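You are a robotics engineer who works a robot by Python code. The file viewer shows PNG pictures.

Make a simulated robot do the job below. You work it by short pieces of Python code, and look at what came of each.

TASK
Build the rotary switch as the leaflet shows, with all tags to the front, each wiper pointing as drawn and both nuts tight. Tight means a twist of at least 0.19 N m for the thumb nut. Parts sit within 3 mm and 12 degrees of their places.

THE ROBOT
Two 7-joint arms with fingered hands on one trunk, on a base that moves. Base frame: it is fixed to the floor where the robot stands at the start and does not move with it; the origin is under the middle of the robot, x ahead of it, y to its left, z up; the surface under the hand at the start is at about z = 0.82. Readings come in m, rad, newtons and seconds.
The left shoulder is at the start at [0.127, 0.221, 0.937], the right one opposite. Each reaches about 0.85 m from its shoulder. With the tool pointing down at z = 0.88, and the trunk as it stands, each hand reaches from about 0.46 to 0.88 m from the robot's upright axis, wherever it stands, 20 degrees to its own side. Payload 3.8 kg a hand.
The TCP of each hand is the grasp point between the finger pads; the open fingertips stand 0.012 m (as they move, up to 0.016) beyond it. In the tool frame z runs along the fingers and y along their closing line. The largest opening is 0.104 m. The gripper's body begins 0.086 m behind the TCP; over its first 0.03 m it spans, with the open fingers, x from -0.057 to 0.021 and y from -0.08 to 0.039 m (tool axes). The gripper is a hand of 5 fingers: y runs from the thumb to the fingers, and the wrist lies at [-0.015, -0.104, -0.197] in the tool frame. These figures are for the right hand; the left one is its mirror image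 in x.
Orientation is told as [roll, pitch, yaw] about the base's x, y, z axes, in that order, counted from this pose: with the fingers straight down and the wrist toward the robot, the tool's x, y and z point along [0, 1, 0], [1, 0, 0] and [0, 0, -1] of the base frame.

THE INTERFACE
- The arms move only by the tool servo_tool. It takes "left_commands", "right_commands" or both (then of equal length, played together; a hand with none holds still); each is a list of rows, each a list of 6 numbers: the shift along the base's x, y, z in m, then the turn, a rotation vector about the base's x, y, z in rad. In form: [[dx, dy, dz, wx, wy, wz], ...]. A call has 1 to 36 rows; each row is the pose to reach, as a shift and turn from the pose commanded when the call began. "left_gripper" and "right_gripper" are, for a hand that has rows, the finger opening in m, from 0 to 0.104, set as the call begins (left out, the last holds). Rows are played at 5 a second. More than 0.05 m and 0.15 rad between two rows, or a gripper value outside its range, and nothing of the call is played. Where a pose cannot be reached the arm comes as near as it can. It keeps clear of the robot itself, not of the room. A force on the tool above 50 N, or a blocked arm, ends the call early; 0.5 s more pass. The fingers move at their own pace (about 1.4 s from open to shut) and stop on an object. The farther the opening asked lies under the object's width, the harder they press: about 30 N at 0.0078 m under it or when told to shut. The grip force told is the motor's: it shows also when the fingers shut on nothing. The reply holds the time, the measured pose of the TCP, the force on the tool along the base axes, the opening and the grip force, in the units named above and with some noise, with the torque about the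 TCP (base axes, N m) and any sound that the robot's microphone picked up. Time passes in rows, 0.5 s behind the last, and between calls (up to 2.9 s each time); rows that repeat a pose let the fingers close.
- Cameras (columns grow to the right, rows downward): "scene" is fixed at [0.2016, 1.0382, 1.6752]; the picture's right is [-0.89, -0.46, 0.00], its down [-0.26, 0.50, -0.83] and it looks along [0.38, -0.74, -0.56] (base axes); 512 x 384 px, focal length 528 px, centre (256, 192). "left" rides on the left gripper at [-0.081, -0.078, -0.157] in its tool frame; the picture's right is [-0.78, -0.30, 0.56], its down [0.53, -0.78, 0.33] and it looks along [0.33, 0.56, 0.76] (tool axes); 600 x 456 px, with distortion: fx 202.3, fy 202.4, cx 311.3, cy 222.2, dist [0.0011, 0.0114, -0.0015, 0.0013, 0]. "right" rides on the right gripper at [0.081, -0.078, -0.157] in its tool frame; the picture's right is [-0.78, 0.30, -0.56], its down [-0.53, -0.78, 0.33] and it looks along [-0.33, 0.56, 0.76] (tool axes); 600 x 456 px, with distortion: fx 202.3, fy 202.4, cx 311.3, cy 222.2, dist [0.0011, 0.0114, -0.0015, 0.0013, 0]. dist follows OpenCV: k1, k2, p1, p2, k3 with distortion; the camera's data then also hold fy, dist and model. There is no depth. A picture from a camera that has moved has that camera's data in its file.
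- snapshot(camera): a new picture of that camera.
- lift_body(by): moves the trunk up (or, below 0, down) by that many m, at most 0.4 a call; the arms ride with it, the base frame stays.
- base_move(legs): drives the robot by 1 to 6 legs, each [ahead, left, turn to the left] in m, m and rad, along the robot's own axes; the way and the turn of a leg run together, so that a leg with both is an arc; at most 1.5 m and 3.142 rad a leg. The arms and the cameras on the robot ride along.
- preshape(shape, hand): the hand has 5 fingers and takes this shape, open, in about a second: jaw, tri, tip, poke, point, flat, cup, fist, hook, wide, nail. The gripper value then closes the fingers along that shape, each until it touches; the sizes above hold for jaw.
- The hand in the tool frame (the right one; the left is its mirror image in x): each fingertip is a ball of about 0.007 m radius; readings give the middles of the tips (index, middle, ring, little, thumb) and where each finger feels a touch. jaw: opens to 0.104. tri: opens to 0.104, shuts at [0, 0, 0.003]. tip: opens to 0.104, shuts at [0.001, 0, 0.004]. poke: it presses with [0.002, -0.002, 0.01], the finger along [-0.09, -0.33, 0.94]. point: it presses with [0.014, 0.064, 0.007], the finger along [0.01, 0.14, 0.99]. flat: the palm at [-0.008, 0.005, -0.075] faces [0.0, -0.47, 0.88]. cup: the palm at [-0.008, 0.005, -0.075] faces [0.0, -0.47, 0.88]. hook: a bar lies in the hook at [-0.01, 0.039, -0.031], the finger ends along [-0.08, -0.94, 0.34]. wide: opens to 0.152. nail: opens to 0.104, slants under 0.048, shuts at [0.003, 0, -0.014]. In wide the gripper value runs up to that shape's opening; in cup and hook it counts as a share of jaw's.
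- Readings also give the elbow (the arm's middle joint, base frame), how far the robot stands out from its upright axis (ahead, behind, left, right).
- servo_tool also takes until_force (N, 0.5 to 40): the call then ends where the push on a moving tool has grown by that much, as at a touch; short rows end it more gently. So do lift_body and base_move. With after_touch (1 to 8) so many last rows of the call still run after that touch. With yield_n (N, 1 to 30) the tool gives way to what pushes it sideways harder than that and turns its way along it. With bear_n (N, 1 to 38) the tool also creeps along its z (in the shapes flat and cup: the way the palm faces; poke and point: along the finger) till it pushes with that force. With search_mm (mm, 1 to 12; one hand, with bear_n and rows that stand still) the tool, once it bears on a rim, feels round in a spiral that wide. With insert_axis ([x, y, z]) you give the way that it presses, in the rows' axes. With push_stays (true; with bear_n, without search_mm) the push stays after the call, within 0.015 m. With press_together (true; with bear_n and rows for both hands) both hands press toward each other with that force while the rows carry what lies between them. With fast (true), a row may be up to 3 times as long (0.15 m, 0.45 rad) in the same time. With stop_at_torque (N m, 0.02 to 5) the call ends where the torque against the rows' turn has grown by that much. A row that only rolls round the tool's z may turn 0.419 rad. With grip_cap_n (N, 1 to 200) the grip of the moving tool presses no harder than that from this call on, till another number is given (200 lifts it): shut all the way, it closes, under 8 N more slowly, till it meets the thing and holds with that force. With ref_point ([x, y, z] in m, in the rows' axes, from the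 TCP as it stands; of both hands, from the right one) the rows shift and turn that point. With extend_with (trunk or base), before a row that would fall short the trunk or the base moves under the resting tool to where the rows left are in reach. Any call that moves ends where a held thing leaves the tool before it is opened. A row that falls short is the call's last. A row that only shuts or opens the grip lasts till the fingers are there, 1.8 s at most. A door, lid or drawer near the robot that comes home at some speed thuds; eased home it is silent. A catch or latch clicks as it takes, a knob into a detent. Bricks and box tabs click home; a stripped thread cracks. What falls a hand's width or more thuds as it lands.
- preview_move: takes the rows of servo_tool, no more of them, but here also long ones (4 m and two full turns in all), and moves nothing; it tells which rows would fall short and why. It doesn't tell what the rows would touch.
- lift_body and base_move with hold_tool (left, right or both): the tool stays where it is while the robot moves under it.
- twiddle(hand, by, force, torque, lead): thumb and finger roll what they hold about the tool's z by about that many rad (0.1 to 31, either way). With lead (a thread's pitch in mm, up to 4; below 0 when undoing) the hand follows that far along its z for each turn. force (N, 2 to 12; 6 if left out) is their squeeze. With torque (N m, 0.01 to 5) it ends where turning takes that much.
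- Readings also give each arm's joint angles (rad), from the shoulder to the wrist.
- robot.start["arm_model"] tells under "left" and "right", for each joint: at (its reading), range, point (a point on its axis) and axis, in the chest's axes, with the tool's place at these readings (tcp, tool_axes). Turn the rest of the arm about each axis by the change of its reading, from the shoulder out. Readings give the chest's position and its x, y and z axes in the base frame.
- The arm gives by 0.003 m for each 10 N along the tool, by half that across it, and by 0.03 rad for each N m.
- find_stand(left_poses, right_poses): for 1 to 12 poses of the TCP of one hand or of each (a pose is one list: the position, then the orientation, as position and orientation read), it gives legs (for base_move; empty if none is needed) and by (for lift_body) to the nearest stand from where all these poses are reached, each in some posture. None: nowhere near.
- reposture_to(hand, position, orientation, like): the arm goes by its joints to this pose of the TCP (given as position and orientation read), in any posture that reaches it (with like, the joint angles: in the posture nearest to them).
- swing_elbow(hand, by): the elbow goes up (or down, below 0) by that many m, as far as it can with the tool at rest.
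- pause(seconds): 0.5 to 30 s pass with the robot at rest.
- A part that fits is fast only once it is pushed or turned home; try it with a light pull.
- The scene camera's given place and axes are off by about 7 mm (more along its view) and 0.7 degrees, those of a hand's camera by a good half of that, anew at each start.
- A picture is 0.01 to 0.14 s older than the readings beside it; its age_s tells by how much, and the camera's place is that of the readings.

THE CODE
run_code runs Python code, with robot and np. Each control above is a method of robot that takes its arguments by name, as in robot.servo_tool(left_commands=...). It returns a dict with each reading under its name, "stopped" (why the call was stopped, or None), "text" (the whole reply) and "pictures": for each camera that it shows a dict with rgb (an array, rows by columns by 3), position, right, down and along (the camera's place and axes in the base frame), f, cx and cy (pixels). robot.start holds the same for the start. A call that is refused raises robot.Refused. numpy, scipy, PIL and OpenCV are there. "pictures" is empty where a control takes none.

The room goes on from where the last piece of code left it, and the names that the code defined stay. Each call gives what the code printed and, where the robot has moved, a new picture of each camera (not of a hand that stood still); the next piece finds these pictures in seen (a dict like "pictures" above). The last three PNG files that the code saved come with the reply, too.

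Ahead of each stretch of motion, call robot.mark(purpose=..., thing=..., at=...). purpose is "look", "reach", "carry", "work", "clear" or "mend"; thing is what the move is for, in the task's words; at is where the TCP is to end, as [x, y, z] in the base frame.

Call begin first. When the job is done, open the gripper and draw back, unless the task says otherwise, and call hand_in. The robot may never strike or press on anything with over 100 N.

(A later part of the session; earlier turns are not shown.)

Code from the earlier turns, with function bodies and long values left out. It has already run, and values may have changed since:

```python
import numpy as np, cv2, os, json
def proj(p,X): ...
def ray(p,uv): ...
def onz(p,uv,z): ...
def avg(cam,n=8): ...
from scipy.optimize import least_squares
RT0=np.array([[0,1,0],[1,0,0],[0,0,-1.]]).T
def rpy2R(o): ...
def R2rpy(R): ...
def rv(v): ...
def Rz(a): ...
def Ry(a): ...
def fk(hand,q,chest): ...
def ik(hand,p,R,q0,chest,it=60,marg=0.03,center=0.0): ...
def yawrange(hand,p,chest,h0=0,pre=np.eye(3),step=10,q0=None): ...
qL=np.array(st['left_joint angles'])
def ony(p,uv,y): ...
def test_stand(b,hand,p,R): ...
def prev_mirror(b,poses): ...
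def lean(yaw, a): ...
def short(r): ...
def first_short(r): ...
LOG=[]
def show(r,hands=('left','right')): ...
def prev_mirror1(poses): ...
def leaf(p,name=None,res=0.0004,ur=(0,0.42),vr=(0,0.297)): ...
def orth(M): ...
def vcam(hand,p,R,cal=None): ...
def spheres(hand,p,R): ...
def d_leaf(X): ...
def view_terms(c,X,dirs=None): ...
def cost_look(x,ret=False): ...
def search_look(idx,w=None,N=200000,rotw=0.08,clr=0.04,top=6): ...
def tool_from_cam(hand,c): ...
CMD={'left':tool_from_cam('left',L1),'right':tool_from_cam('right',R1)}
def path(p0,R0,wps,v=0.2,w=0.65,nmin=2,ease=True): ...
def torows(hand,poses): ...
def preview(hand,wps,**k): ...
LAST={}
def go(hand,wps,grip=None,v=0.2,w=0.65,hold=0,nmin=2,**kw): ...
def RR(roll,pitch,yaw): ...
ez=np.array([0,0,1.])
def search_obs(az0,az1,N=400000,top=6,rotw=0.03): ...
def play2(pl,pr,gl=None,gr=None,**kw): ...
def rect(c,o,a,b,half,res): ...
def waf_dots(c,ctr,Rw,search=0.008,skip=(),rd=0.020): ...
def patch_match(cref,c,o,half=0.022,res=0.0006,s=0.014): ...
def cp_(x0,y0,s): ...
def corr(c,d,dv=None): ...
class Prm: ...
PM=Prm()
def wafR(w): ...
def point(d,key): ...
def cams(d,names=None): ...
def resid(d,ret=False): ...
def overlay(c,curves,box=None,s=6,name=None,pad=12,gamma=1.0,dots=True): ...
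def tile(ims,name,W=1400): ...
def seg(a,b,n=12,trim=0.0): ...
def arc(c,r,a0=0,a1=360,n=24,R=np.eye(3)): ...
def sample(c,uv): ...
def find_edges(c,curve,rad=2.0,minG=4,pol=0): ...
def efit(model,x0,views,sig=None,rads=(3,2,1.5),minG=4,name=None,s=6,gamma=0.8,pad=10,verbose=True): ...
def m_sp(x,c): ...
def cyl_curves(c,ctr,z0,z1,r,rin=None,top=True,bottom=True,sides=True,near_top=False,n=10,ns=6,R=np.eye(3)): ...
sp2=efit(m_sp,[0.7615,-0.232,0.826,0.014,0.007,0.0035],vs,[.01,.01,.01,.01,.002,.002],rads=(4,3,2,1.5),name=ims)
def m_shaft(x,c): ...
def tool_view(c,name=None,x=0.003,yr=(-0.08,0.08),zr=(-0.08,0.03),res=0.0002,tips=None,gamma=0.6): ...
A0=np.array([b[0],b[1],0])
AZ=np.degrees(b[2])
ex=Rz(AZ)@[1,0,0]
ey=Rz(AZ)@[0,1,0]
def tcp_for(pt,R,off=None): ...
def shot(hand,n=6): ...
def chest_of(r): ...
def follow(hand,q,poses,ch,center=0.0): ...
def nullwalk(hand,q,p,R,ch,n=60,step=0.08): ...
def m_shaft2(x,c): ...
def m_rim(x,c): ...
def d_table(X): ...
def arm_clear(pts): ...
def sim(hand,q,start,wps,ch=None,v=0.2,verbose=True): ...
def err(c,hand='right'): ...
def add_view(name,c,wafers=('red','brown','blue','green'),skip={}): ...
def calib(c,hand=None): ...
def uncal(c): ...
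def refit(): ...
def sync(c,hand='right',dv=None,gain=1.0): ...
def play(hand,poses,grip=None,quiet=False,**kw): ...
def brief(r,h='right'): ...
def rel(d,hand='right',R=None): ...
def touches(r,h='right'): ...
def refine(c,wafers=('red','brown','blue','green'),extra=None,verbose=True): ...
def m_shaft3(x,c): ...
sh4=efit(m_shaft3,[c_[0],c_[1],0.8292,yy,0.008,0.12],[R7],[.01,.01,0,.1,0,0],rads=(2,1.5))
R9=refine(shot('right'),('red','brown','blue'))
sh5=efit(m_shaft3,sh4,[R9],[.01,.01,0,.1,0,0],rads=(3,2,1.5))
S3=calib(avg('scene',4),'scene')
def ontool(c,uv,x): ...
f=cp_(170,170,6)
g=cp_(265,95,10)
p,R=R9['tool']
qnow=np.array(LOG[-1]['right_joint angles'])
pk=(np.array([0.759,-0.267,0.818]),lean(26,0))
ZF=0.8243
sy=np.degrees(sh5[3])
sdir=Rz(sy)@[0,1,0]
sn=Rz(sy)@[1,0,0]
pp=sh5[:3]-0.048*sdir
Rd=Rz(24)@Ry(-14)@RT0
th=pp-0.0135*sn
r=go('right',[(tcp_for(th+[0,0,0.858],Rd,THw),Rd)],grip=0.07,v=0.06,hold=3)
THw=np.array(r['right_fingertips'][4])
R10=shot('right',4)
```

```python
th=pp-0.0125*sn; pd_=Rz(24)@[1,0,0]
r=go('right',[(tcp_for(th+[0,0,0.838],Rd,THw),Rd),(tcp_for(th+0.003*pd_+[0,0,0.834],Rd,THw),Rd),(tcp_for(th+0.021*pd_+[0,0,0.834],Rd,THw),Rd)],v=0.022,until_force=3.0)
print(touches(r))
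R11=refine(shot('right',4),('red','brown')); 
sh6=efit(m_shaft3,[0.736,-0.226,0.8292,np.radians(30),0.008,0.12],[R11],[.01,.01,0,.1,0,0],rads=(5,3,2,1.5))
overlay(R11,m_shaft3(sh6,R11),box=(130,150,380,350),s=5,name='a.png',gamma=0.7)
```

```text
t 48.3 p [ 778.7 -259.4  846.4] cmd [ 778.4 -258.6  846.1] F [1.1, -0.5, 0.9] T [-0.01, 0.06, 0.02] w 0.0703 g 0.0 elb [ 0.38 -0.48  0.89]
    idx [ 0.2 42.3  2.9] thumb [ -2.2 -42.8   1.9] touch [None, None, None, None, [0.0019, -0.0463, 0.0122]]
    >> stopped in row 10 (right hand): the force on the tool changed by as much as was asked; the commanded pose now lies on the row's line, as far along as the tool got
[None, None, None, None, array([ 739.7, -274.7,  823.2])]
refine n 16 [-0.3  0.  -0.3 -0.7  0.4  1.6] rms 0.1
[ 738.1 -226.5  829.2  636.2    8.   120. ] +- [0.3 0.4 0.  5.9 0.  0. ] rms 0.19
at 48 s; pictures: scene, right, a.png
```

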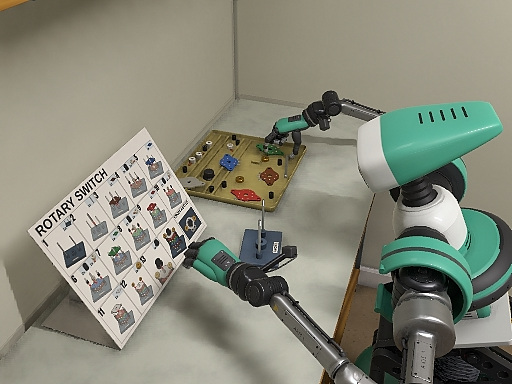

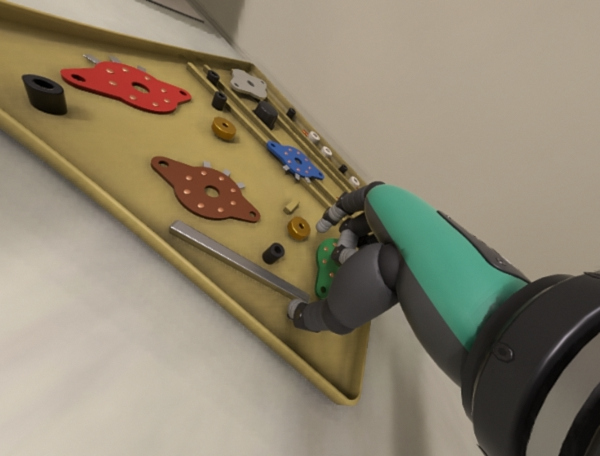

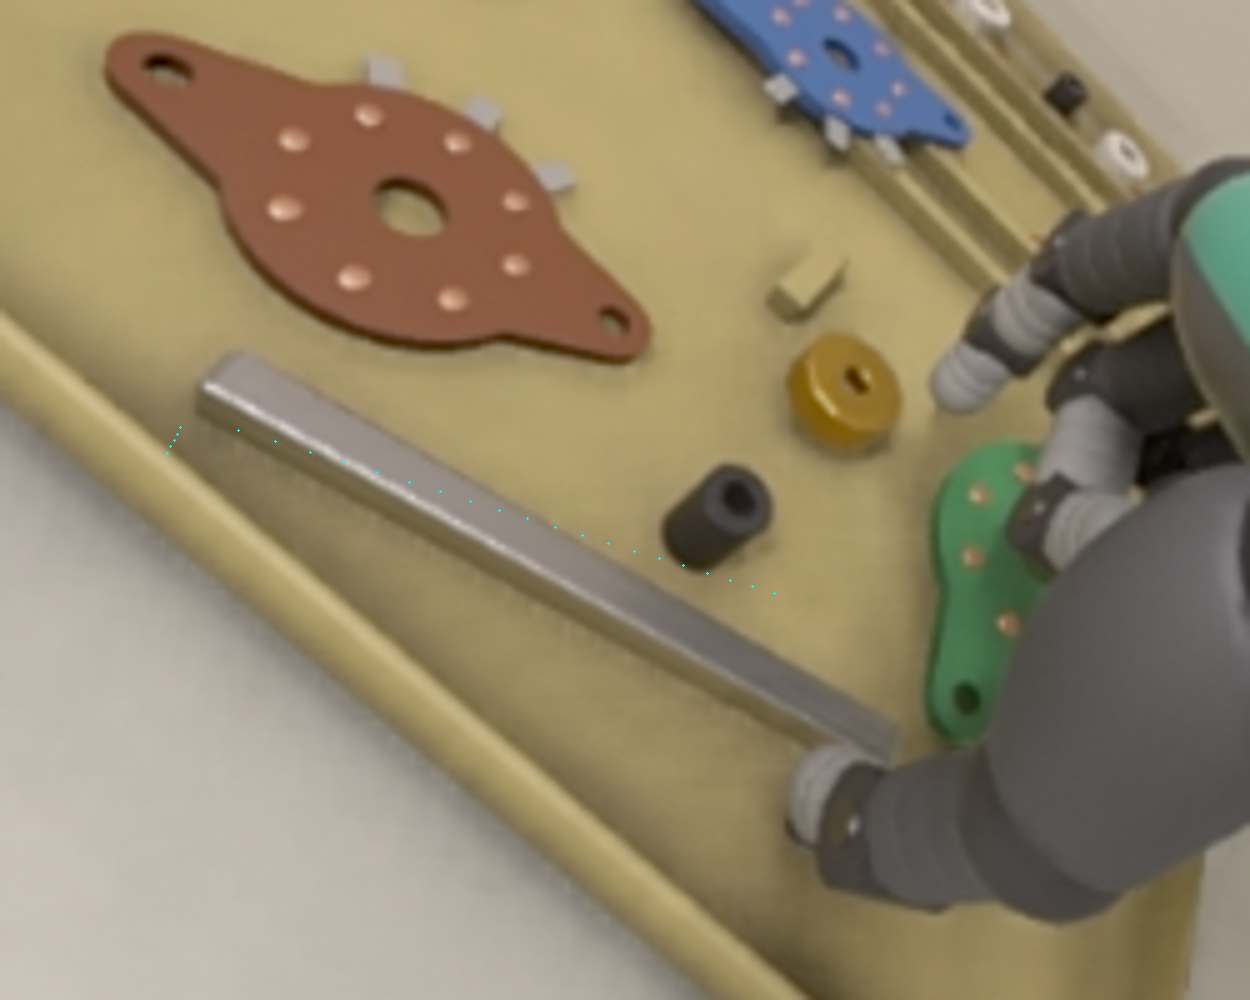

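```python
def shaft_from(c,uvL,uvR,z=0.8322):
    a_=onz(c,uvL,z); b_=onz(c,uvR,z); yy=np.arctan2(b_[0]-a_[0],a_[1]-b_[1]); c_=a_-0.06*(rv([0,0,yy])@[0,1,0])-0.004*(rv([0,0,yy])@[1,0,0])
    return efit(m_shaft3,[c_[0],c_[1],z-0.004,yy,0.008,0.12],[c],[.003,.003,0,.03,0,0],rads=(2,1.5))
f=cp_(130,150,5); sh6=shaft_from(R11,f(243,350),f(897,725)); sy=np.degrees(sh6[3]); sdir=Rz(sy)@[0,1,0]; sn=Rz(sy)@[1,0,0]
print(sy,sh6[:3]-0.047*sdir)
r=go('right',[rel([0,0,0.0013]),rel(0.0125*pd_+[0,0,0.0013])],v=0.02,until_force=3.0)
print(touches(r))
R12=refine(shot('right',4),('red','brown'))
overlay(R12,[],box=(120,150,380,350),s=5,name='a.png',gamma=0.7)
```

```text
[ 736.4 -227.2  828.2  373.9    8.   120. ] +- [0.1 0.2 0.  3.7 0.  0. ] rms 0.05
21.424195557650112 [ 0.7536 -0.2709  0.8282]
t 49.8 p [ 789.3 -254.3  848.1] cmd [ 789.8 -253.5  847.4] F [-0.1, 0.1, 0.0] T [-0.02, 0.03, 0.03] w 0.0703 g 0.1 elb [ 0.39 -0.48  0.9 ]
    idx [ 0.2 42.3  2.9] thumb [  0.3 -43.4   2.7] touch None
None
refine n 6 [-1.2  0.6 -1.3 -1.1  0.2  0.8] rms 0.08
at 50 s; pictures: scene, right, a.png
```

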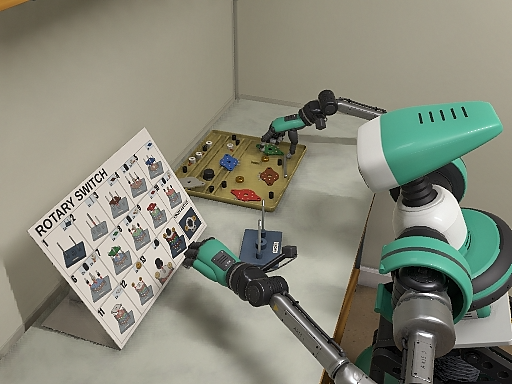

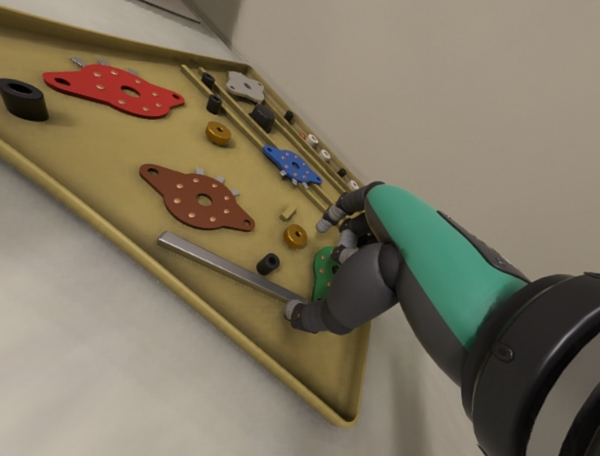

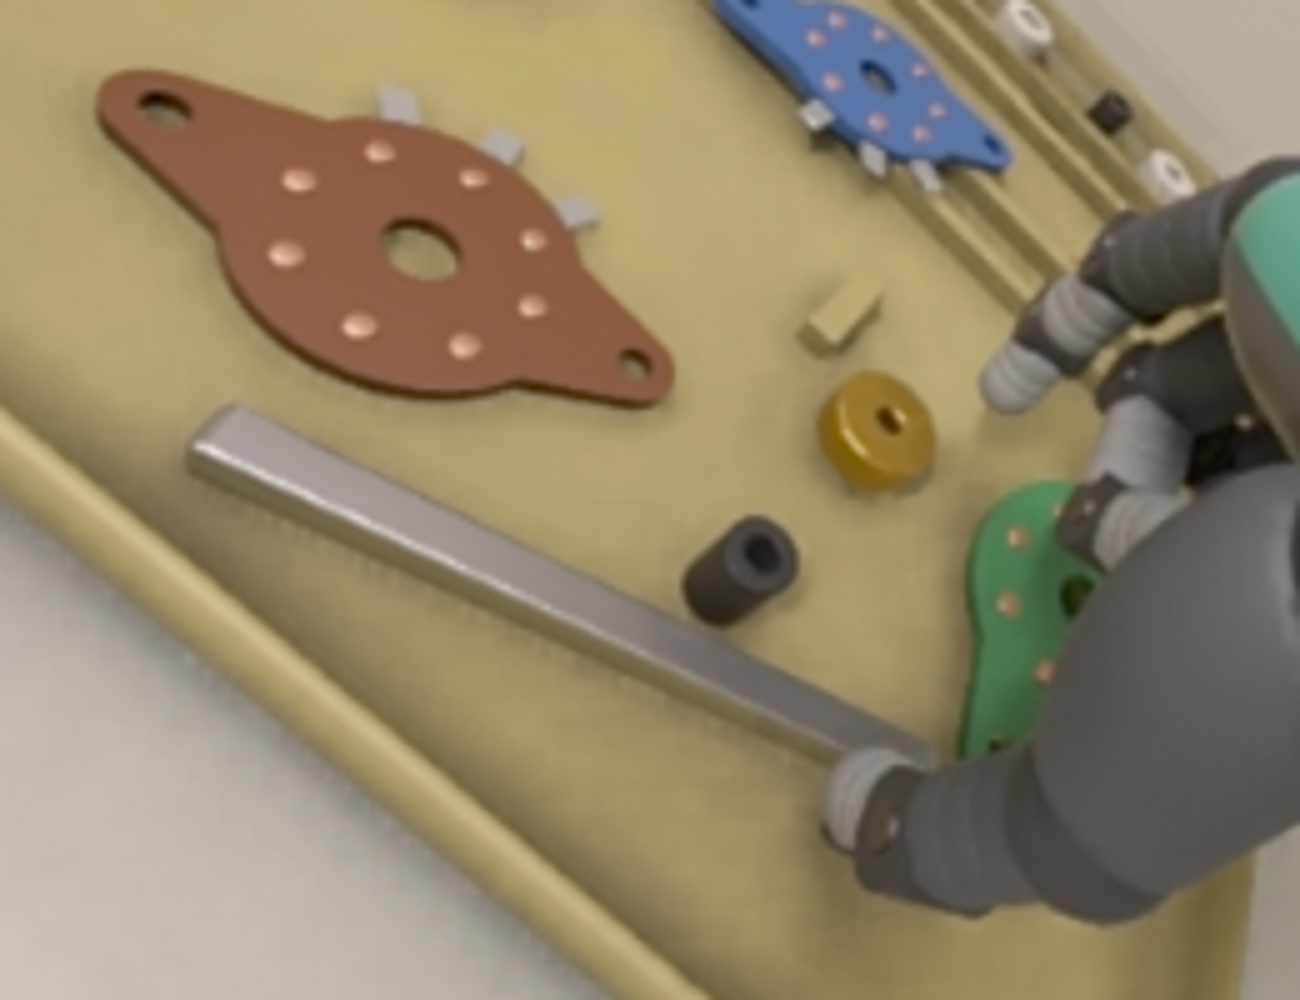

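```python
c=calib(R12['raw'])
for w in ('red','brown','blue'):
    d=waf_dots(c,PM.v[w][:3],wafR(PM.v[w]),search=0.004)
    print(w,np.array([uv-proj(c,point(PM.v,(w,j))) for j,uv in d.items()]).round(1).tolist())
def refine(c,wafers=('red','brown','blue','green'),extra=None,verbose=True):
    X=[];U=[]
    for w in wafers:
        d=waf_dots(c,PM.v[w][:3],wafR(PM.v[w]),search=0.004)
        if len(d)<4: continue
        e=np.array([uv-proj(c,point(PM.v,(w,j))) for j,uv in d.items()]); med=np.median(e,0)
        for (j,uv),ee in zip(d.items(),e):
            if np.linalg.norm(ee-med)<1.2 and np.linalg.norm(med)<6: X.append(point(PM.v,(w,j)));U.append(uv)
    if extra: X+=extra[0]; U+=extra[1]
    if len(X)<4: print('refine: no landmarks'); return c
    X=np.array(X);U=np.array(U); raw=c['raw']; m=PM.v['m_'+c['hand']]; sg=np.array([.0007]*3+[.0015]*3)
    o=least_squares(lambda d:np.r_[((proj(corr(raw,m,d),X)-U)/0.25).ravel(),d/sg],np.zeros(6),x_scale=sg,loss='soft_l1',f_scale=2)
    q=corr(raw,m,o.x); q['raw']=raw; p,R=tool_from_cam(c['hand'],raw); q['tool']=(p+o.x[:3],rv(o.x[3:])@R)
    if verbose: print('refine n',len(X),(o.x*1000).round(1),'rms',np.sqrt(np.mean((proj(q,X)-U)**2)).round(2))
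    return q
R12=refine(c,('red','brown','blue')); err(R12)
f=cp_(120,150,5); sh7=shaft_from(R12,f(240,403),f(930,745)); sy=np.degrees(sh7[3]); sdir=Rz(sy)@[0,1,0]; sn=Rz(sy)@[1,0,0]
gp=sh7[:3]-0.046*sdir; print(sy,gp)
rimx=lambda y:0.7062+(-0.22-y)*0.139
for a,b_ in ((-0.049,0),(-0.045,0.009),(-0.045,-0.009)):
    X=gp+a*sn+b_*sdir; print('thumb back to rim',round(X[0]-rimx(X[1]),4))
for nm,P_,rad in (('spacer',sp2[:2],0.007),('green ear',(0.7808,-0.2894),0.008),('green',PM.v['green'][:2],0.028),('nut',(0.808,-0.228),0.012)):
    d=np.array(P_)-gp[:2]; print(nm,'along',(d@sn[:2]).round(4),'side',(d@sdir[:2]).round(4),rad)
```

```text
red [[2.3, -0.9], [2.5, -0.9], [2.5, -0.9], [3.0, -0.7], [2.9, -1.0], [2.6, -1.1], [2.4, -0.9], [2.3, -1.1]]
brown [[2.1, -0.9], [2.1, -0.8], [2.1, -0.9], [2.3, -0.9], [2.4, -0.8], [2.4, -0.9], [2.3, -1.0], [2.2, -0.8]]
blue [[1.7, -0.8], [1.8, -0.6], [1.7, -0.7], [1.8, -0.7], [1.8, -0.8], [1.7, -0.8], [1.8, -0.8], [1.7, -0.7]]
refine n 24 [-0.9  0.7 -1.6 -0.6  3.4  1.6] rms 0.09
pose err mm [-0.9 -0.3  0.7] deg [0.08 0.02 0.07]
[ 739.6 -225.6  828.2  448.3    8.   120. ] +- [0.1 0.1 0.  3.2 0.  0. ] rms 0.22
25.68591292117286 [ 0.7595 -0.267   0.8282]
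thumb back to rim -0.0003
thumb back to rim 0.0007
thumb back to rim 0.0063
spacer along 0.017 side 0.0313 0.007
green ear along 0.0095 side -0.0294 0.008
green along 0.0468 side -0.0426 0.028
nut along 0.0606 side 0.0142 0.012
at 50 s; pictures: none, as the robot has not moved
```

```python
sync(R12,gain=0.6)
Rn=Rz(sy)@Ry(2)@RT0; NAIL=np.array([0.0026,-0.0003,-0.0145])
g0=gp+0.002*sn; g0[2]=0
robot.mark(purpose='reach',thing='the shaft',at=list(tcp_for(g0+[0,0,ZF+0.008],Rn,NAIL)))
r=go('right',[rel(-0.003*sn+[0,0,0.012])],v=0.06,nmin=2)
r=go('right',[(tcp_for(g0+[0,0,0.868],Rn,NAIL),Rn)],grip=0.017,v=0.04,w=0.3,hold=2)
r=go('right',[(tcp_for(g0+[0,0,0.828],Rn,NAIL),Rn)],v=0.015,until_force=3.0)
print(touches(r))
R13=shot('right',4); overlay(R13,[],box=(170,170,400,360),s=5,name='a.png',gamma=0.7)
```

```text
sync mm [-0.9 -0.3  0.7] deg [0.08 0.02 0.07]
t 50.9 p [ 788.4 -256.6  859. ] cmd [ 786.5 -255.   859.8] F [0.0, 0.0, 0.2] T [0.0, -0.01, 0.03] w 0.0703 g 0.0 elb [ 0.39 -0.48  0.91]
    idx [ 0.2 42.3  2.9] thumb [  0.3 -43.4   2.7] touch None
t 52.9 p [ 762.4 -268.7  851.9] cmd [ 762.3 -268.6  853.5] F [-0.23, 0.05, -0.28] T [0.03, 0.01, -0.01] w 0.0173 g 0.0 elb [ 0.41 -0.48  0.95]
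    idx [  3.2  16.7 -14. ] thumb [  1.9 -17.9 -15. ] touch None
t 56.4 p [ 762.5 -268.8  818. ] cmd [ 762.3 -268.6  818. ] F [1.1, 0.3, 1.2] T [0.0, 0.0, -0.01] w 0.0173 g 0.1 elb [ 0.4  -0.48  0.94]
    idx [  2.6  16.3 -13.6] thumb [  1.9 -17.9 -15. ] touch [[0.0055, 0.0176, -0.006], None, None, None, None]
    >> stopped in row 15 (right hand): the force on the tool changed by as much as was asked; the commanded pose now lies on the row's line, as far along as the tool got
[array([ 776.2, -256.2,  823.4]), None, None, None, None]
at 56 s; pictures: scene, right, a.png
```

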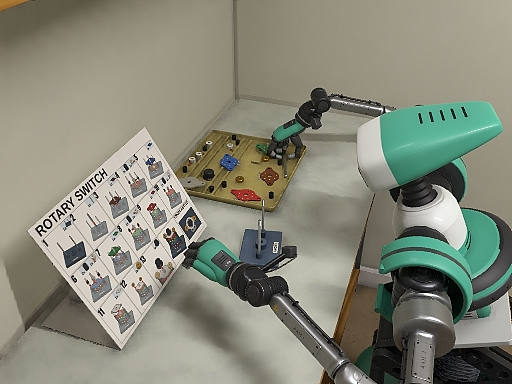

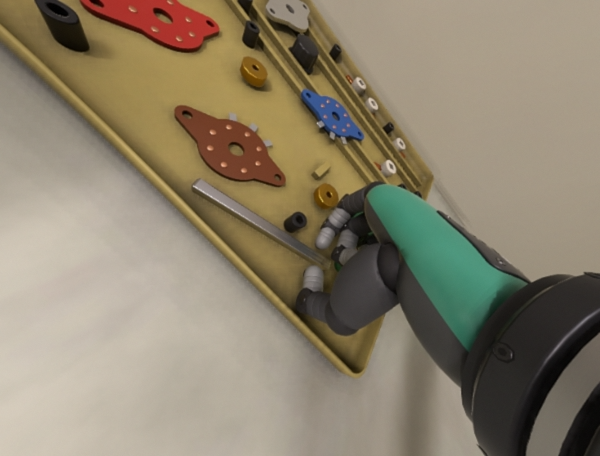

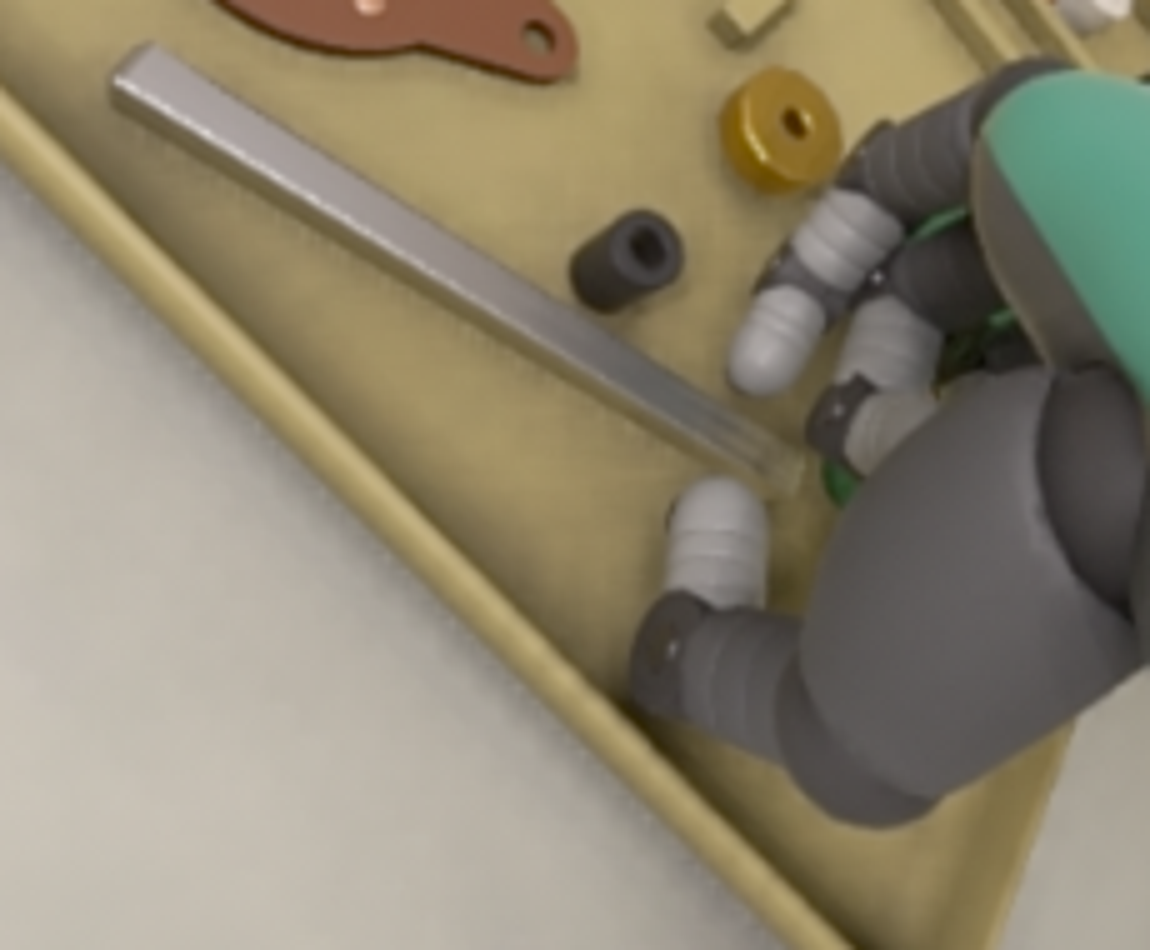

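```python
pm=CMD['right'][0]+CMD['right'][1]@NAIL
Rn2=Rz(sy)@Ry(-1.5)@RT0
tgt=(tcp_for(pm+[0,0,-0.0008],Rn2,NAIL),Rn2)
r=play('right',[tgt]*3,bear_n=3)
print(touches(r)); print(r['text'][-300:])
r=play('right',[CMD['right']]*10,grip=0.0,grip_cap_n=5,bear_n=3)
print(touches(r)); print(r['text'][-300:])
R14=shot('right',4); overlay(R14,[],box=(170,170,400,360),s=5,name='a.png',gamma=0.7)
```

```text
t 57.2 p [ 761.9 -268.3  817.4] cmd [ 763.  -268.2  817.2] F [0.17, -0.19, 1.97] T [0.04, -0.05, -0.01] w 0.0171 g 0.1 elb [ 0.4  -0.48  0.91]
    idx [  2.9  15.5 -14. ] thumb [  1.9 -17.9 -15. ] touch [[0.0075, 0.0113, -0.007], None, None, None, [0.0017, -0.0164, -0.0066]]
[array([ 768.7, -256.8,  824.7]), None, None, None, array([ 746.2, -273.9,  823.6])]
f: [2.967, -2.967]
trunk travel left (down, up): [-0.05, 0.407]
robot x, y, heading: [0.1634, -0.0065, 0.181]
stands out: [0.611, 0.354, 0.582, 0.579]
chest position: [0.2522, 0.0133, 0.9532]
chest axes: [[0.8951, 0.1613, -0.4156], [-0.1774, 0.9841, -0.0002], [0.409, 0.0739, 0.9095]]
stops so far: 1
t 59.4 p [ 764.2 -269.   817. ] cmd [ 763.  -268.2  817.2] F [0.34, 0.25, 2.91] T [0.02, -0.03, 0.01] w 0.0045 g 4.8 elb [ 0.4  -0.48  0.92]
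    idx [  4.3   7.7 -14. ] thumb [  3.9 -12.  -15.3] touch [[0.0039, 0.0065, -0.0097], None, None, None, [0.0014, -0.0064, -0.0141]]
[array([ 768.2, -262.8,  826.9]), None, None, None, array([ 757.5, -270.7,  830.9])]
: [2.967, -2.967]
trunk travel left (down, up): [-0.05, 0.407]
robot x, y, heading: [0.1634, -0.0065, 0.181]
stands out: [0.611, 0.354, 0.582, 0.579]
chest position: [0.2534, 0.0148, 0.9522]
chest axes: [[0.8952, 0.1613, -0.4155], [-0.1775, 0.9841, -0.0003], [0.4089, 0.0741, 0.9096]]
stops so far: 1
at 59 s; pictures: scene, right, a.png
```

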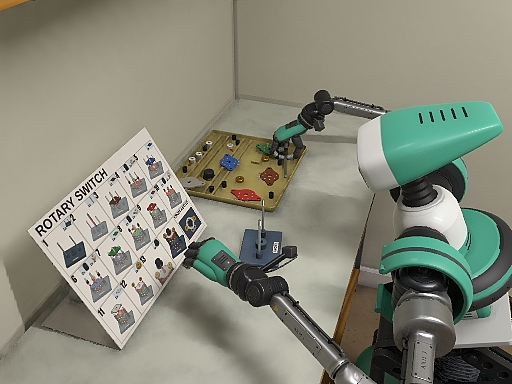

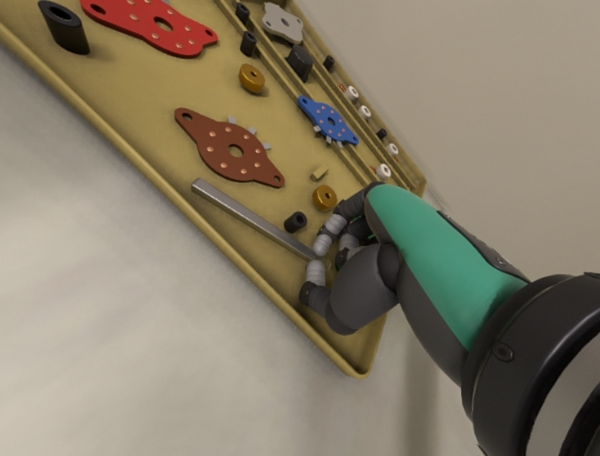

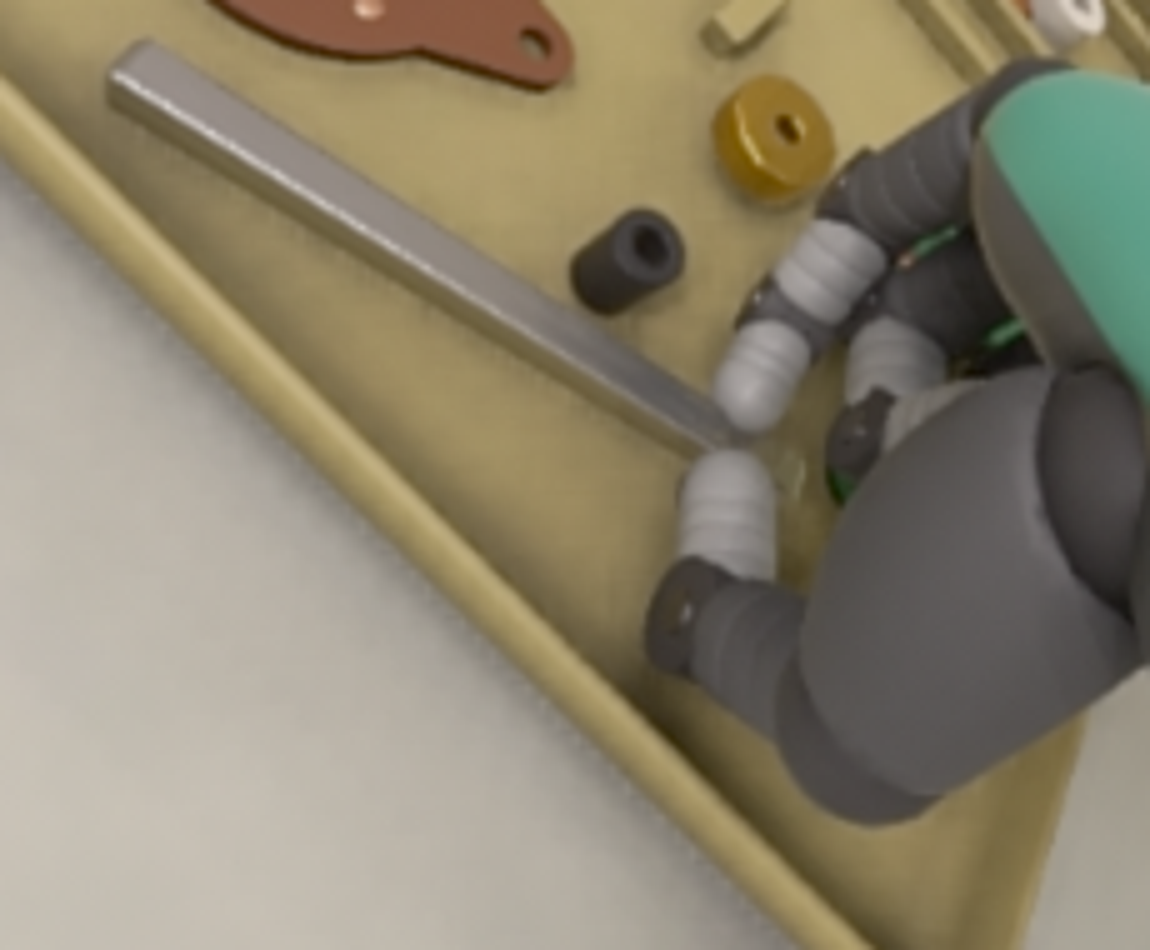

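```python
robot.mark(purpose='carry',thing='the shaft',at=[float(A0[0]),float(A0[1]),0.94])
r=play('right',[rel([0,0,z]) for z in (0.004,0.012,0.020,0.024)])
print(touches(r))
R15=shot('right',4); S4=calib(avg('scene',3),'scene')
tile([overlay(R15,[],box=(170,150,400,340),s=4,gamma=0.7),overlay(S4,[],box=(255,110,325,190),s=7,gamma=0.7)],'a.png',W=1500)
```

```text
t 60.5 p [ 763.4 -267.7  838.7] cmd [ 763.  -268.2  841.2] F [0.1, 0.0, -0.7] T [-0.01, 0.01, 0.03] w 0.0037 g 5.4 elb [ 0.4  -0.48  0.93]
    idx [  4.3   7.2 -12.8] thumb [  3.9 -12.  -15.3] touch [[0.0035, 0.0019, -0.013], None, None, None, [0.0021, -0.0056, -0.0141]]
[array([ 763.3, -263.9,  851.7]), None, None, None, array([ 757.2, -268.4,  852.7])]
at 61 s; pictures: scene, right, a.png
```

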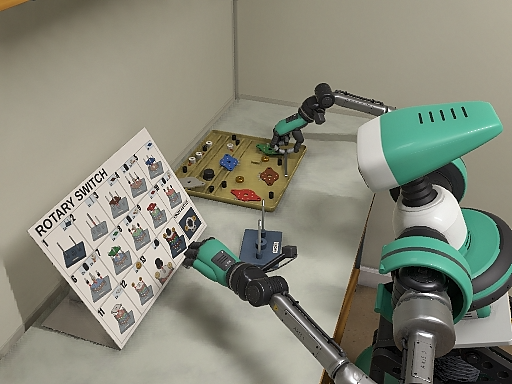

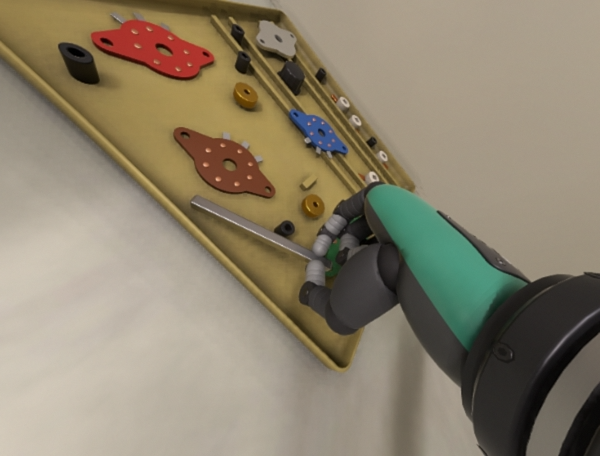

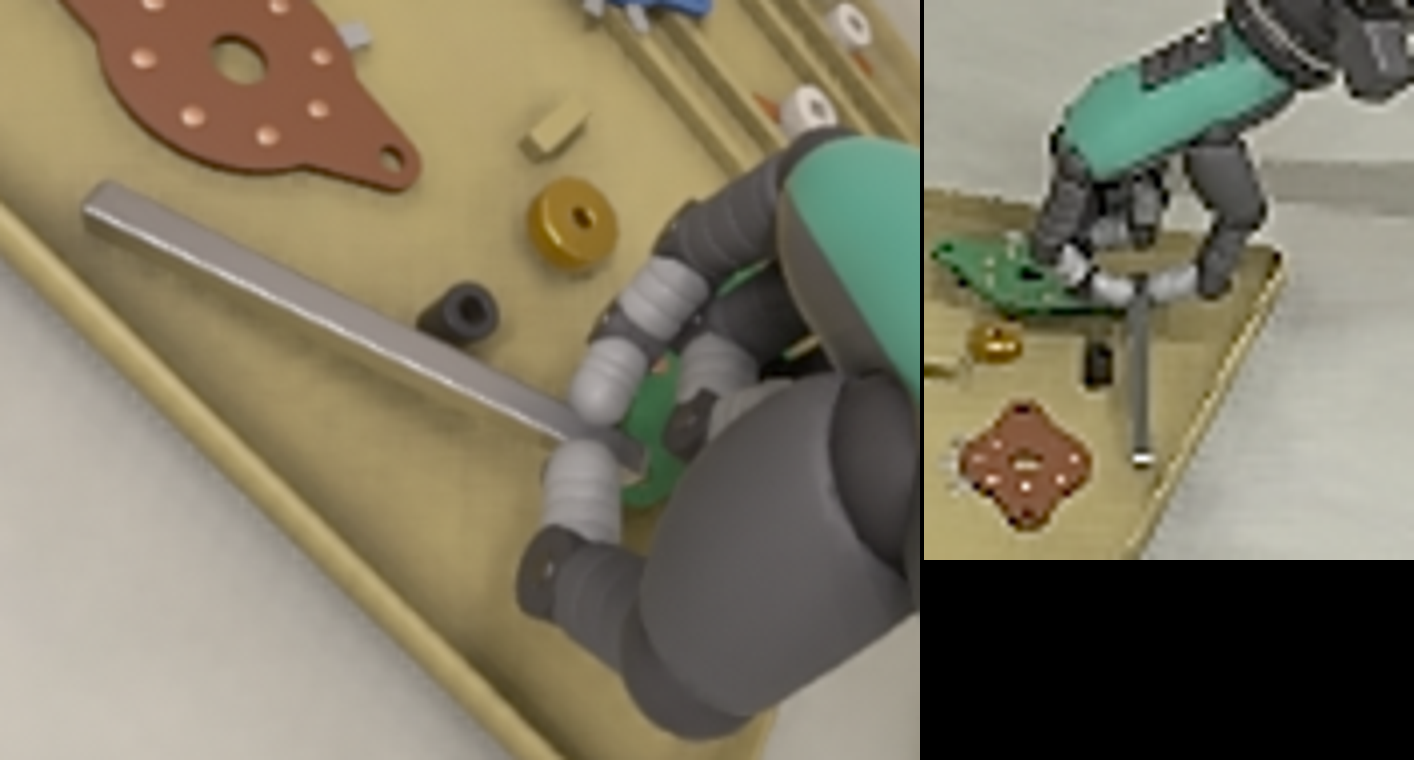

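```python
R_=CMD['right'][1]; PN=np.array([0.003,-0.002,-0.0138]); pn=CMD['right'][0]+R_@PN
piv=sh7[:3]+0.06*sdir; piv[2]=ZF-0.0004
d=pn-piv; Lr=np.hypot(d@sdir,d[2]); a0=np.arctan2(d[2],-d@sdir); print(Lr,np.degrees(a0),d@sn)
a1=np.radians(90+3.0)
ps=[]
for s in np.linspace(0,1,17)[1:]:
    s=0.5*s+0.5*(3*s*s-2*s**3); a=a0+(a1-a0)*s
    ps.append((piv+(d@sn)*(1-s)*sn+(Lr-0.0003)*(-np.cos(a)*sdir+np.sin(a)*ez)-R_@PN,R_))
r=play('right',ps)
print(touches(r))
R16=shot('right',4); S5=calib(avg('scene',3),'scene')
tile([overlay(R16,[],box=(170,150,400,380),s=4,gamma=0.7),overlay(S5,[],box=(245,100,325,200),s=7,gamma=0.7)],'a.png',W=1500)
```

```text
0.11007234256554767 16.38881742181773 0.00031890641135707854
t 64.2 p [ 714.8 -166.1  917.8] cmd [ 714.5 -168.   919.8] F [0.8, -0.4, -0.2] T [-0.01, -0.01, -0.02] w 0.0042 g 4.7 elb [ 0.42 -0.47  1.01]
    idx [  3.3   7.6 -14.2] thumb [  3.9 -12.  -15.3] touch [[0.0009, 0.0023, -0.011], None, None, None, [0.0024, -0.0063, -0.0154]]
[array([ 716.3, -164.4,  928.8]), None, None, None, array([ 707.8, -166.8,  933.1])]
at 64 s; pictures: scene, right, a.png
```

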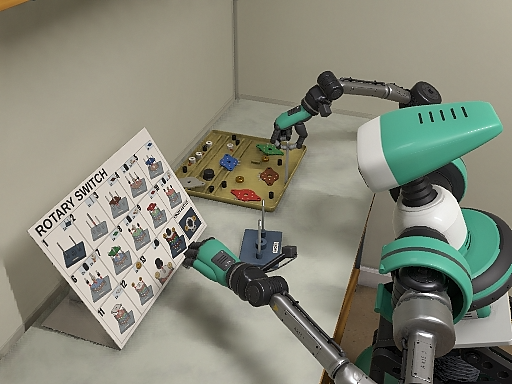

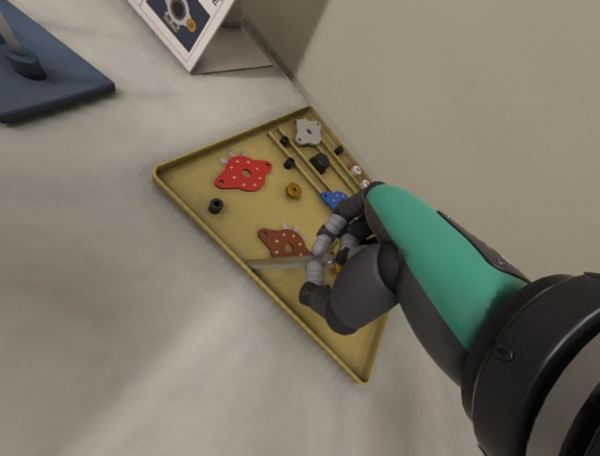

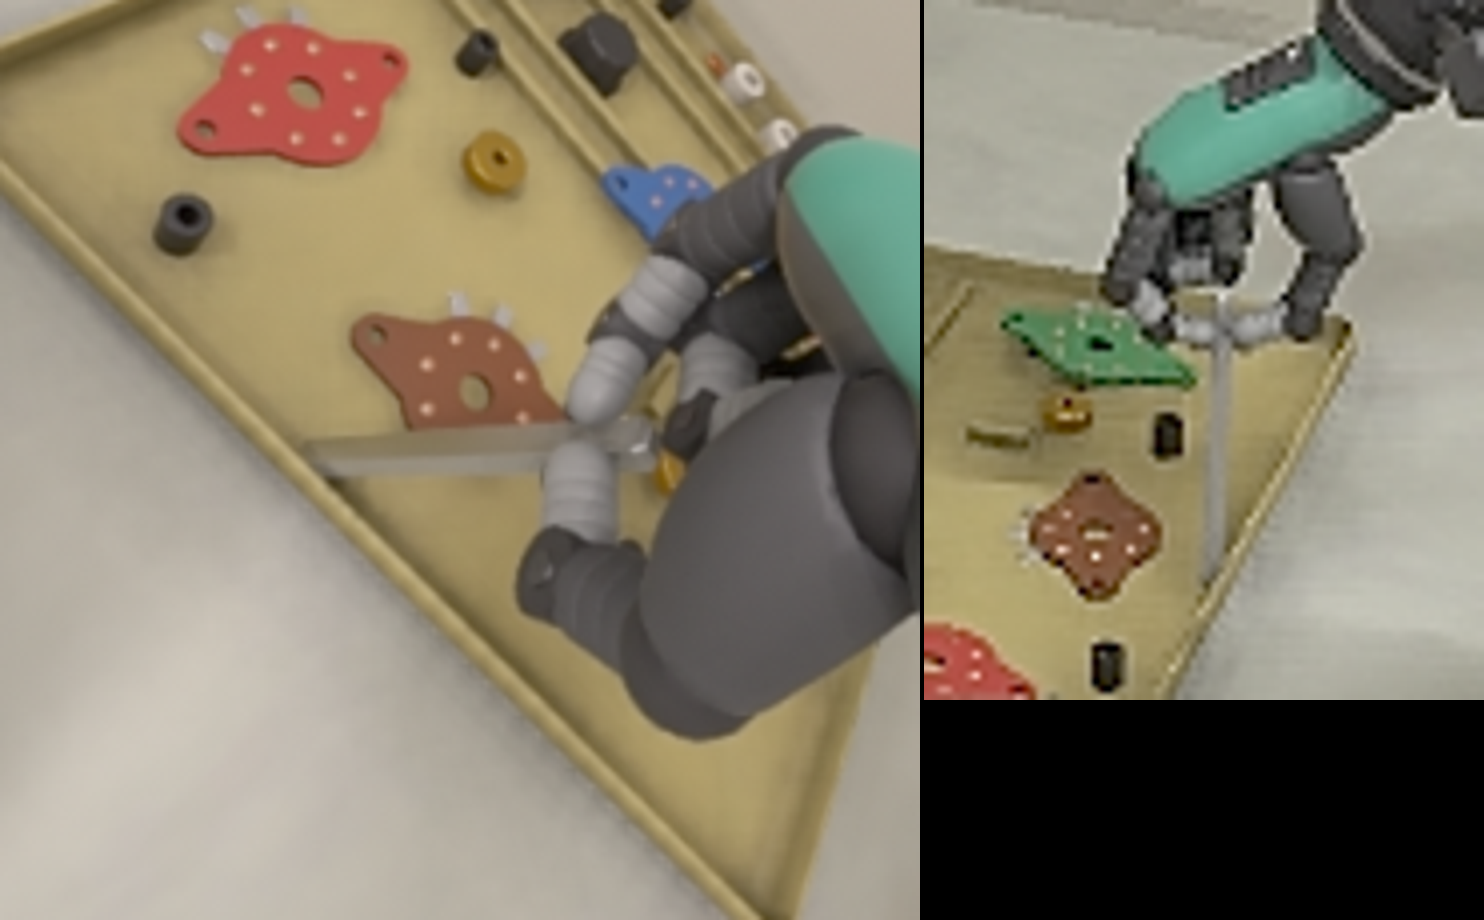

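```python
qnow=np.array(LOG[-1]['right_joint angles']); ch=chest_of(LOG[-1]); print(qnow)
p_up=CMD['right'][0]+[0,0,0.06]; Rc=CMD['right'][1]
q1,_=sim('right',qnow,CMD['right'],[(p_up,Rc)])
print('same posture, yaw 110'); sim('right',q1,(p_up,Rc),[(A0+[0,0,0.985],lean(AZ+90,0)),(A0+[0,0,0.935],lean(AZ+90,0))])
print('same posture, yaw 20'); sim('right',q1,(p_up,Rc),[(A0+[0,0,0.985],lean(AZ,0)),(A0+[0,0,0.935],lean(AZ,0))])
for tgtp in (p_up,np.array([0.70,-0.05,0.99]),A0+[0,0,0.99]):
    q2,e,pts=ik('right',tgtp,lean(AZ,0),qL,ch,center=0.3); NW=nullwalk('right',q2,tgtp,lean(AZ,0),ch)
    for qq,pts in NW[::8]:
        tr=[fk('right',q1+s*(qq-q1),ch) for s in np.linspace(0,1,21)]
        tilt=max(np.degrees(np.arccos(-x[1][2,2])) for x in tr); P_=np.array([x[0] for x in tr]); dev=np.linalg.norm(P_-seg(p_up,tgtp,21),axis=1).max()
        print(tgtp.round(2),qq.round(2),pts[3].round(2),'tilt',round(tilt),'dev',dev.round(2),'zmin',P_[:,2].min().round(2))
```

```text
[ 0.143  1.787  0.794  2.164  1.716 -1.26   0.513]
    [ 0.715 -0.168  0.98 ] q [ 0.19  1.89  0.87  2.03  1.86 -1.33  0.46] elbow [ 0.42 -0.45  1.04] clear 0.115 limit 0.37 err 0.0000
same posture, yaw 110
    [0.635 0.15  0.985] q [-0.65  2.57  1.65  1.55  2.32 -1.23 -0.51] elbow [ 0.58 -0.29  1.06] clear 0.108 limit 0.00 err 0.0826
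    [0.635 0.15  0.935] q [-0.75  2.57  1.65  1.64  2.23 -1.19 -0.51] elbow [ 0.59 -0.29  1.04] clear 0.102 limit 0.00 err 0.0796
same posture, yaw 20
    [0.635 0.15  0.985] q [-0.36  2.57  1.53  1.88  1.69 -1.41  1.38] elbow [ 0.54 -0.3   1.12] clear 0.115 limit 0.00 err 0.0971
    [0.635 0.15  0.935] q [-0.47  2.57  1.53  1.97  1.58 -1.41  1.46] elbow [ 0.55 -0.29  1.1 ] clear 0.114 limit 0.00 err 0.0958
code57:11: RuntimeWarning: invalid value encountered in arccos
  tilt=max(np.degrees(np.arccos(-x[1][2,2])) for x in tr); P_=np.array([x[0] for x in tr]); dev=np.linalg.norm(P_-seg(p_up,tgtp,21),axis=1).max()
[ 0.71 -0.17  0.98] [ 1.71  0.98 -0.39  2.02  1.35 -1.99  0.57] [ 0.54 -0.4   0.91] tilt 9 dev 0.1 zmin 0.95
[ 0.71 -0.17  0.98] [ 2.03  1.19 -0.81  2.02  1.54 -1.76  0.6 ] [ 0.5  -0.43  0.96] tilt 10 dev 0.09 zmin 0.96
[ 0.71 -0.17  0.98] [ 2.48  1.28 -1.32  2.02  1.65 -1.6   0.6 ] [ 0.47 -0.45  0.99] tilt 13 dev 0.08 zmin 0.96
[ 0.71 -0.17  0.98] [ 2.9   1.28 -1.79  2.02  1.73 -1.5   0.59] [ 0.45 -0.45  1.02] tilt 16 dev 0.08 zmin 0.96
[ 0.7  -0.05  0.99] [ 1.97  0.71 -0.7   1.99  1.3  -2.01  0.85] [ 0.59 -0.33  0.95] tilt 19 dev 0.14 zmin 0.94
[ 0.7  -0.05  0.99] [ 2.29  0.9  -1.09  1.99  1.51 -1.75  0.9 ] [ 0.55 -0.37  1.01] tilt 21 dev 0.12 zmin 0.95
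[ 0.7  -0.05  0.99] [ 2.72  0.96 -1.58  1.99  1.69 -1.51  0.89] [ 0.51 -0.39  1.06] tilt 25 dev 0.1 zmin 0.96
[0.63 0.15 0.99] [ 2.19  0.15 -0.98  1.75  1.18 -2.01  1.21] [ 0.61 -0.17  1.01] tilt 37 dev 0.21 zmin 0.92
[0.63 0.15 0.99] [ 2.54  0.31 -1.34  1.75  1.53 -1.68  1.29] [ 0.58 -0.21  1.09] tilt 43 dev 0.17 zmin 0.96
[0.63 0.15 0.99] [ 2.88  0.32 -1.69  1.75  1.81 -1.38  1.26] [ 0.52 -0.23  1.15] tilt 47 dev 0.14 zmin 0.98
at 64 s; pictures: none, as the robot has not moved
```

```python
p_up=np.array([0.70,-0.168,0.995]); Rc=lean(AZ,0)
q1,_=sim('right',qnow,CMD['right'],[(CMD['right'][0]+[0,0,0.03],CMD['right'][1]),(p_up,Rc)])
tgtp=np.array([0.69,-0.13,0.995])
q2,e,pts=ik('right',tgtp,Rc,np.array([2.35,1.1,-1.15,2.0,1.6,-1.65,0.7]),ch); print(q2.round(2),e)
tr=[fk('right',q1+s*(q2-q1),ch) for s in np.linspace(0,1,11)]
for x in tr: print(x[0].round(3),np.degrees(R2rpy(x[1])).round(),x[2][3].round(2),round(arm_clear(x[2]),3))
sim('right',q2,(tgtp,Rc),[(A0+0.045*ex+[0,0,0.97],Rc),(A0+[0,0,0.95],Rc),(A0+[0,0,0.925],Rc)])
r=go('right',[(CMD['right'][0]+[0,0,0.03],CMD['right'][1]),(p_up,Rc)],v=0.07,w=0.4)
print(touches(r))
```

```text
[ 0.715 -0.168  0.95 ] q [ 0.17  1.83  0.83  2.1   1.79 -1.3   0.48] elbow [ 0.42 -0.46  1.02] clear 0.115 limit 0.37 err 0.0000
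    [ 0.7   -0.168  0.995] q [ 0.23  1.93  0.88  2.03  1.87 -1.41  0.57] elbow [ 0.42 -0.45  1.05] clear 0.115 limit 0.42 err 0.0001
[ 2.37  1.16 -1.13  2.06  1.64 -1.71  0.74] 3.3325909374324985e-06
[ 0.7   -0.168  0.995] [ 0. -0. 20.] [ 0.42 -0.45  1.05] 0.115
[ 0.7   -0.206  0.997] [ 3. -1. 15.] [ 0.4  -0.46  1.04] 0.115
[ 0.698 -0.232  0.994] [ 6. -1. 11.] [ 0.39 -0.47  1.01] 0.115
[ 0.696 -0.246  0.987] [10. -1.  8.] [ 0.39 -0.48  0.99] 0.115
[ 0.697 -0.247  0.98 ] [13. -1.  8.] [ 0.39 -0.48  0.97] 0.111
[ 0.698 -0.237  0.975] [15. -1.  9.] [ 0.41 -0.48  0.95] 0.09
[ 0.699 -0.219  0.973] [15. -0. 11.] [ 0.43 -0.47  0.94] 0.072
[ 0.699 -0.196  0.975] [14. -0. 14.] [ 0.45 -0.46  0.94] 0.063
[ 0.698 -0.171  0.98 ] [11.  0. 17.] [ 0.47 -0.45  0.95] 0.067
[ 0.694 -0.148  0.986] [ 6.  0. 19.] [ 0.49 -0.44  0.97] 0.085
[ 0.69  -0.13   0.995] [ 0. -0. 20.] [ 0.5  -0.43  1.  ] 0.104
    [0.677 0.166 0.97 ] q [ 2.43  0.26 -1.34  1.65  1.41 -1.65  1.21] elbow [ 0.59 -0.2   1.06] clear 0.103 limit 0.30 err 0.0000
    [0.635 0.15  0.95 ] q [ 2.42  0.32 -1.33  1.85  1.43 -1.69  1.35] elbow [ 0.59 -0.21  1.06] clear 0.105 limit 0.32 err 0.0001
    [0.635 0.15  0.925] q [ 2.39  0.33 -1.36  1.9   1.39 -1.66  1.38] elbow [ 0.6  -0.22  1.05] clear 0.103 limit 0.33 err 0.0000
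t 66.3 p [ 702.  -165.7  994.7] cmd [ 700. -168.  995.] F [0.0, -0.4, 0.0] T [-0.01, 0.0, 0.0] w 0.0042 g 4.9 elb [ 0.42 -0.45  1.05]
    idx [  3.3   7.6 -14.2] thumb [  2.  -12.  -15.3] touch [[0.0014, 0.0029, -0.0116], None, None, None, [0.0017, -0.0058, -0.0137]]
[array([ 704.2, -163.3, 1006.3]), None, None, None, array([ 696. , -166.1, 1008.4])]
at 66 s; pictures: scene, right
```

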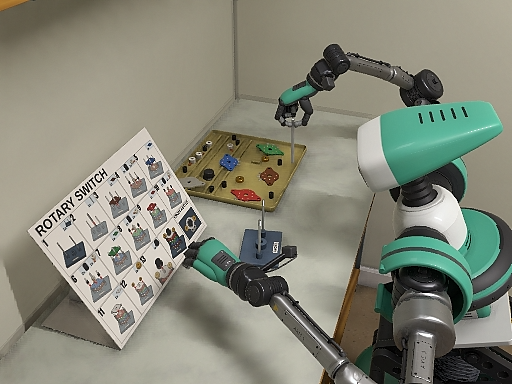

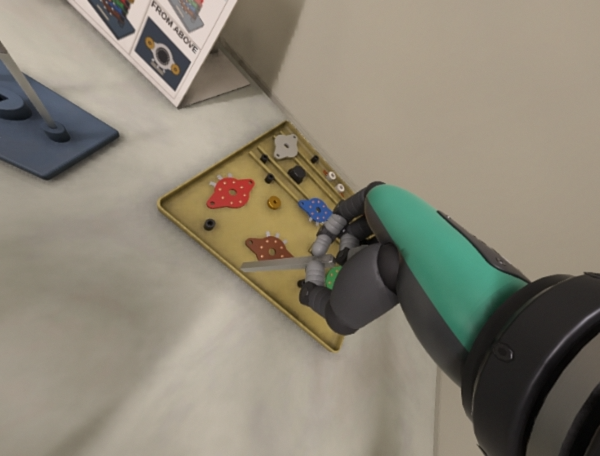

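```python
def reposture(hand,p,R,like):
    r=robot.reposture_to(hand=hand,position=[float(x) for x in p],orientation=[float(x) for x in R2rpy(R)],like=[float(x) for x in like])
    LOG.append({k:v for k,v in r.items() if k!='pictures'}); LAST['r']=r; CMD[hand]=(np.array(p,float),R)
    LAST['p']=np.array(r[hand+'_position']); LAST['R']=rpy2R(r[hand+'_orientation']); brief(r,hand); print(r[hand+'_joint angles']); return r
r=reposture('right',tgtp,Rc,q2)
if r.get('right_touch') and r['right_width']>0.002:
    r=go('right',[(A0+0.05*ex-0.03*ey+[0,0,0.975],Rc),(A0+0.022*ex+[0,0,0.965],Rc),(A0+[0,0,0.955],Rc)],v=0.14,hold=2)
    print(touches(r),r['right_joint angles'])
    R17=shot('right'); L4=shot('left')
    tile([overlay(R17,[],box=(150,150,400,380),s=4,gamma=0.7),overlay(L4,[],box=(470,20,600,310),s=3,gamma=0.7)],'a.png',W=1500)
```

```text
Traceback (most recent call last):
  File "code59", line 6, in <module>
    r=reposture('right',tgtp,Rc,q2)
  File "code59", line 3, in reposture
    r=robot.reposture_to(hand=hand,position=[float(x) for x in p],orientation=[float(x) for x in R2rpy(R)],like=[float(x) for x in like])
Refused: it found no way there; nothing moved
at 66 s; pictures: scene
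```

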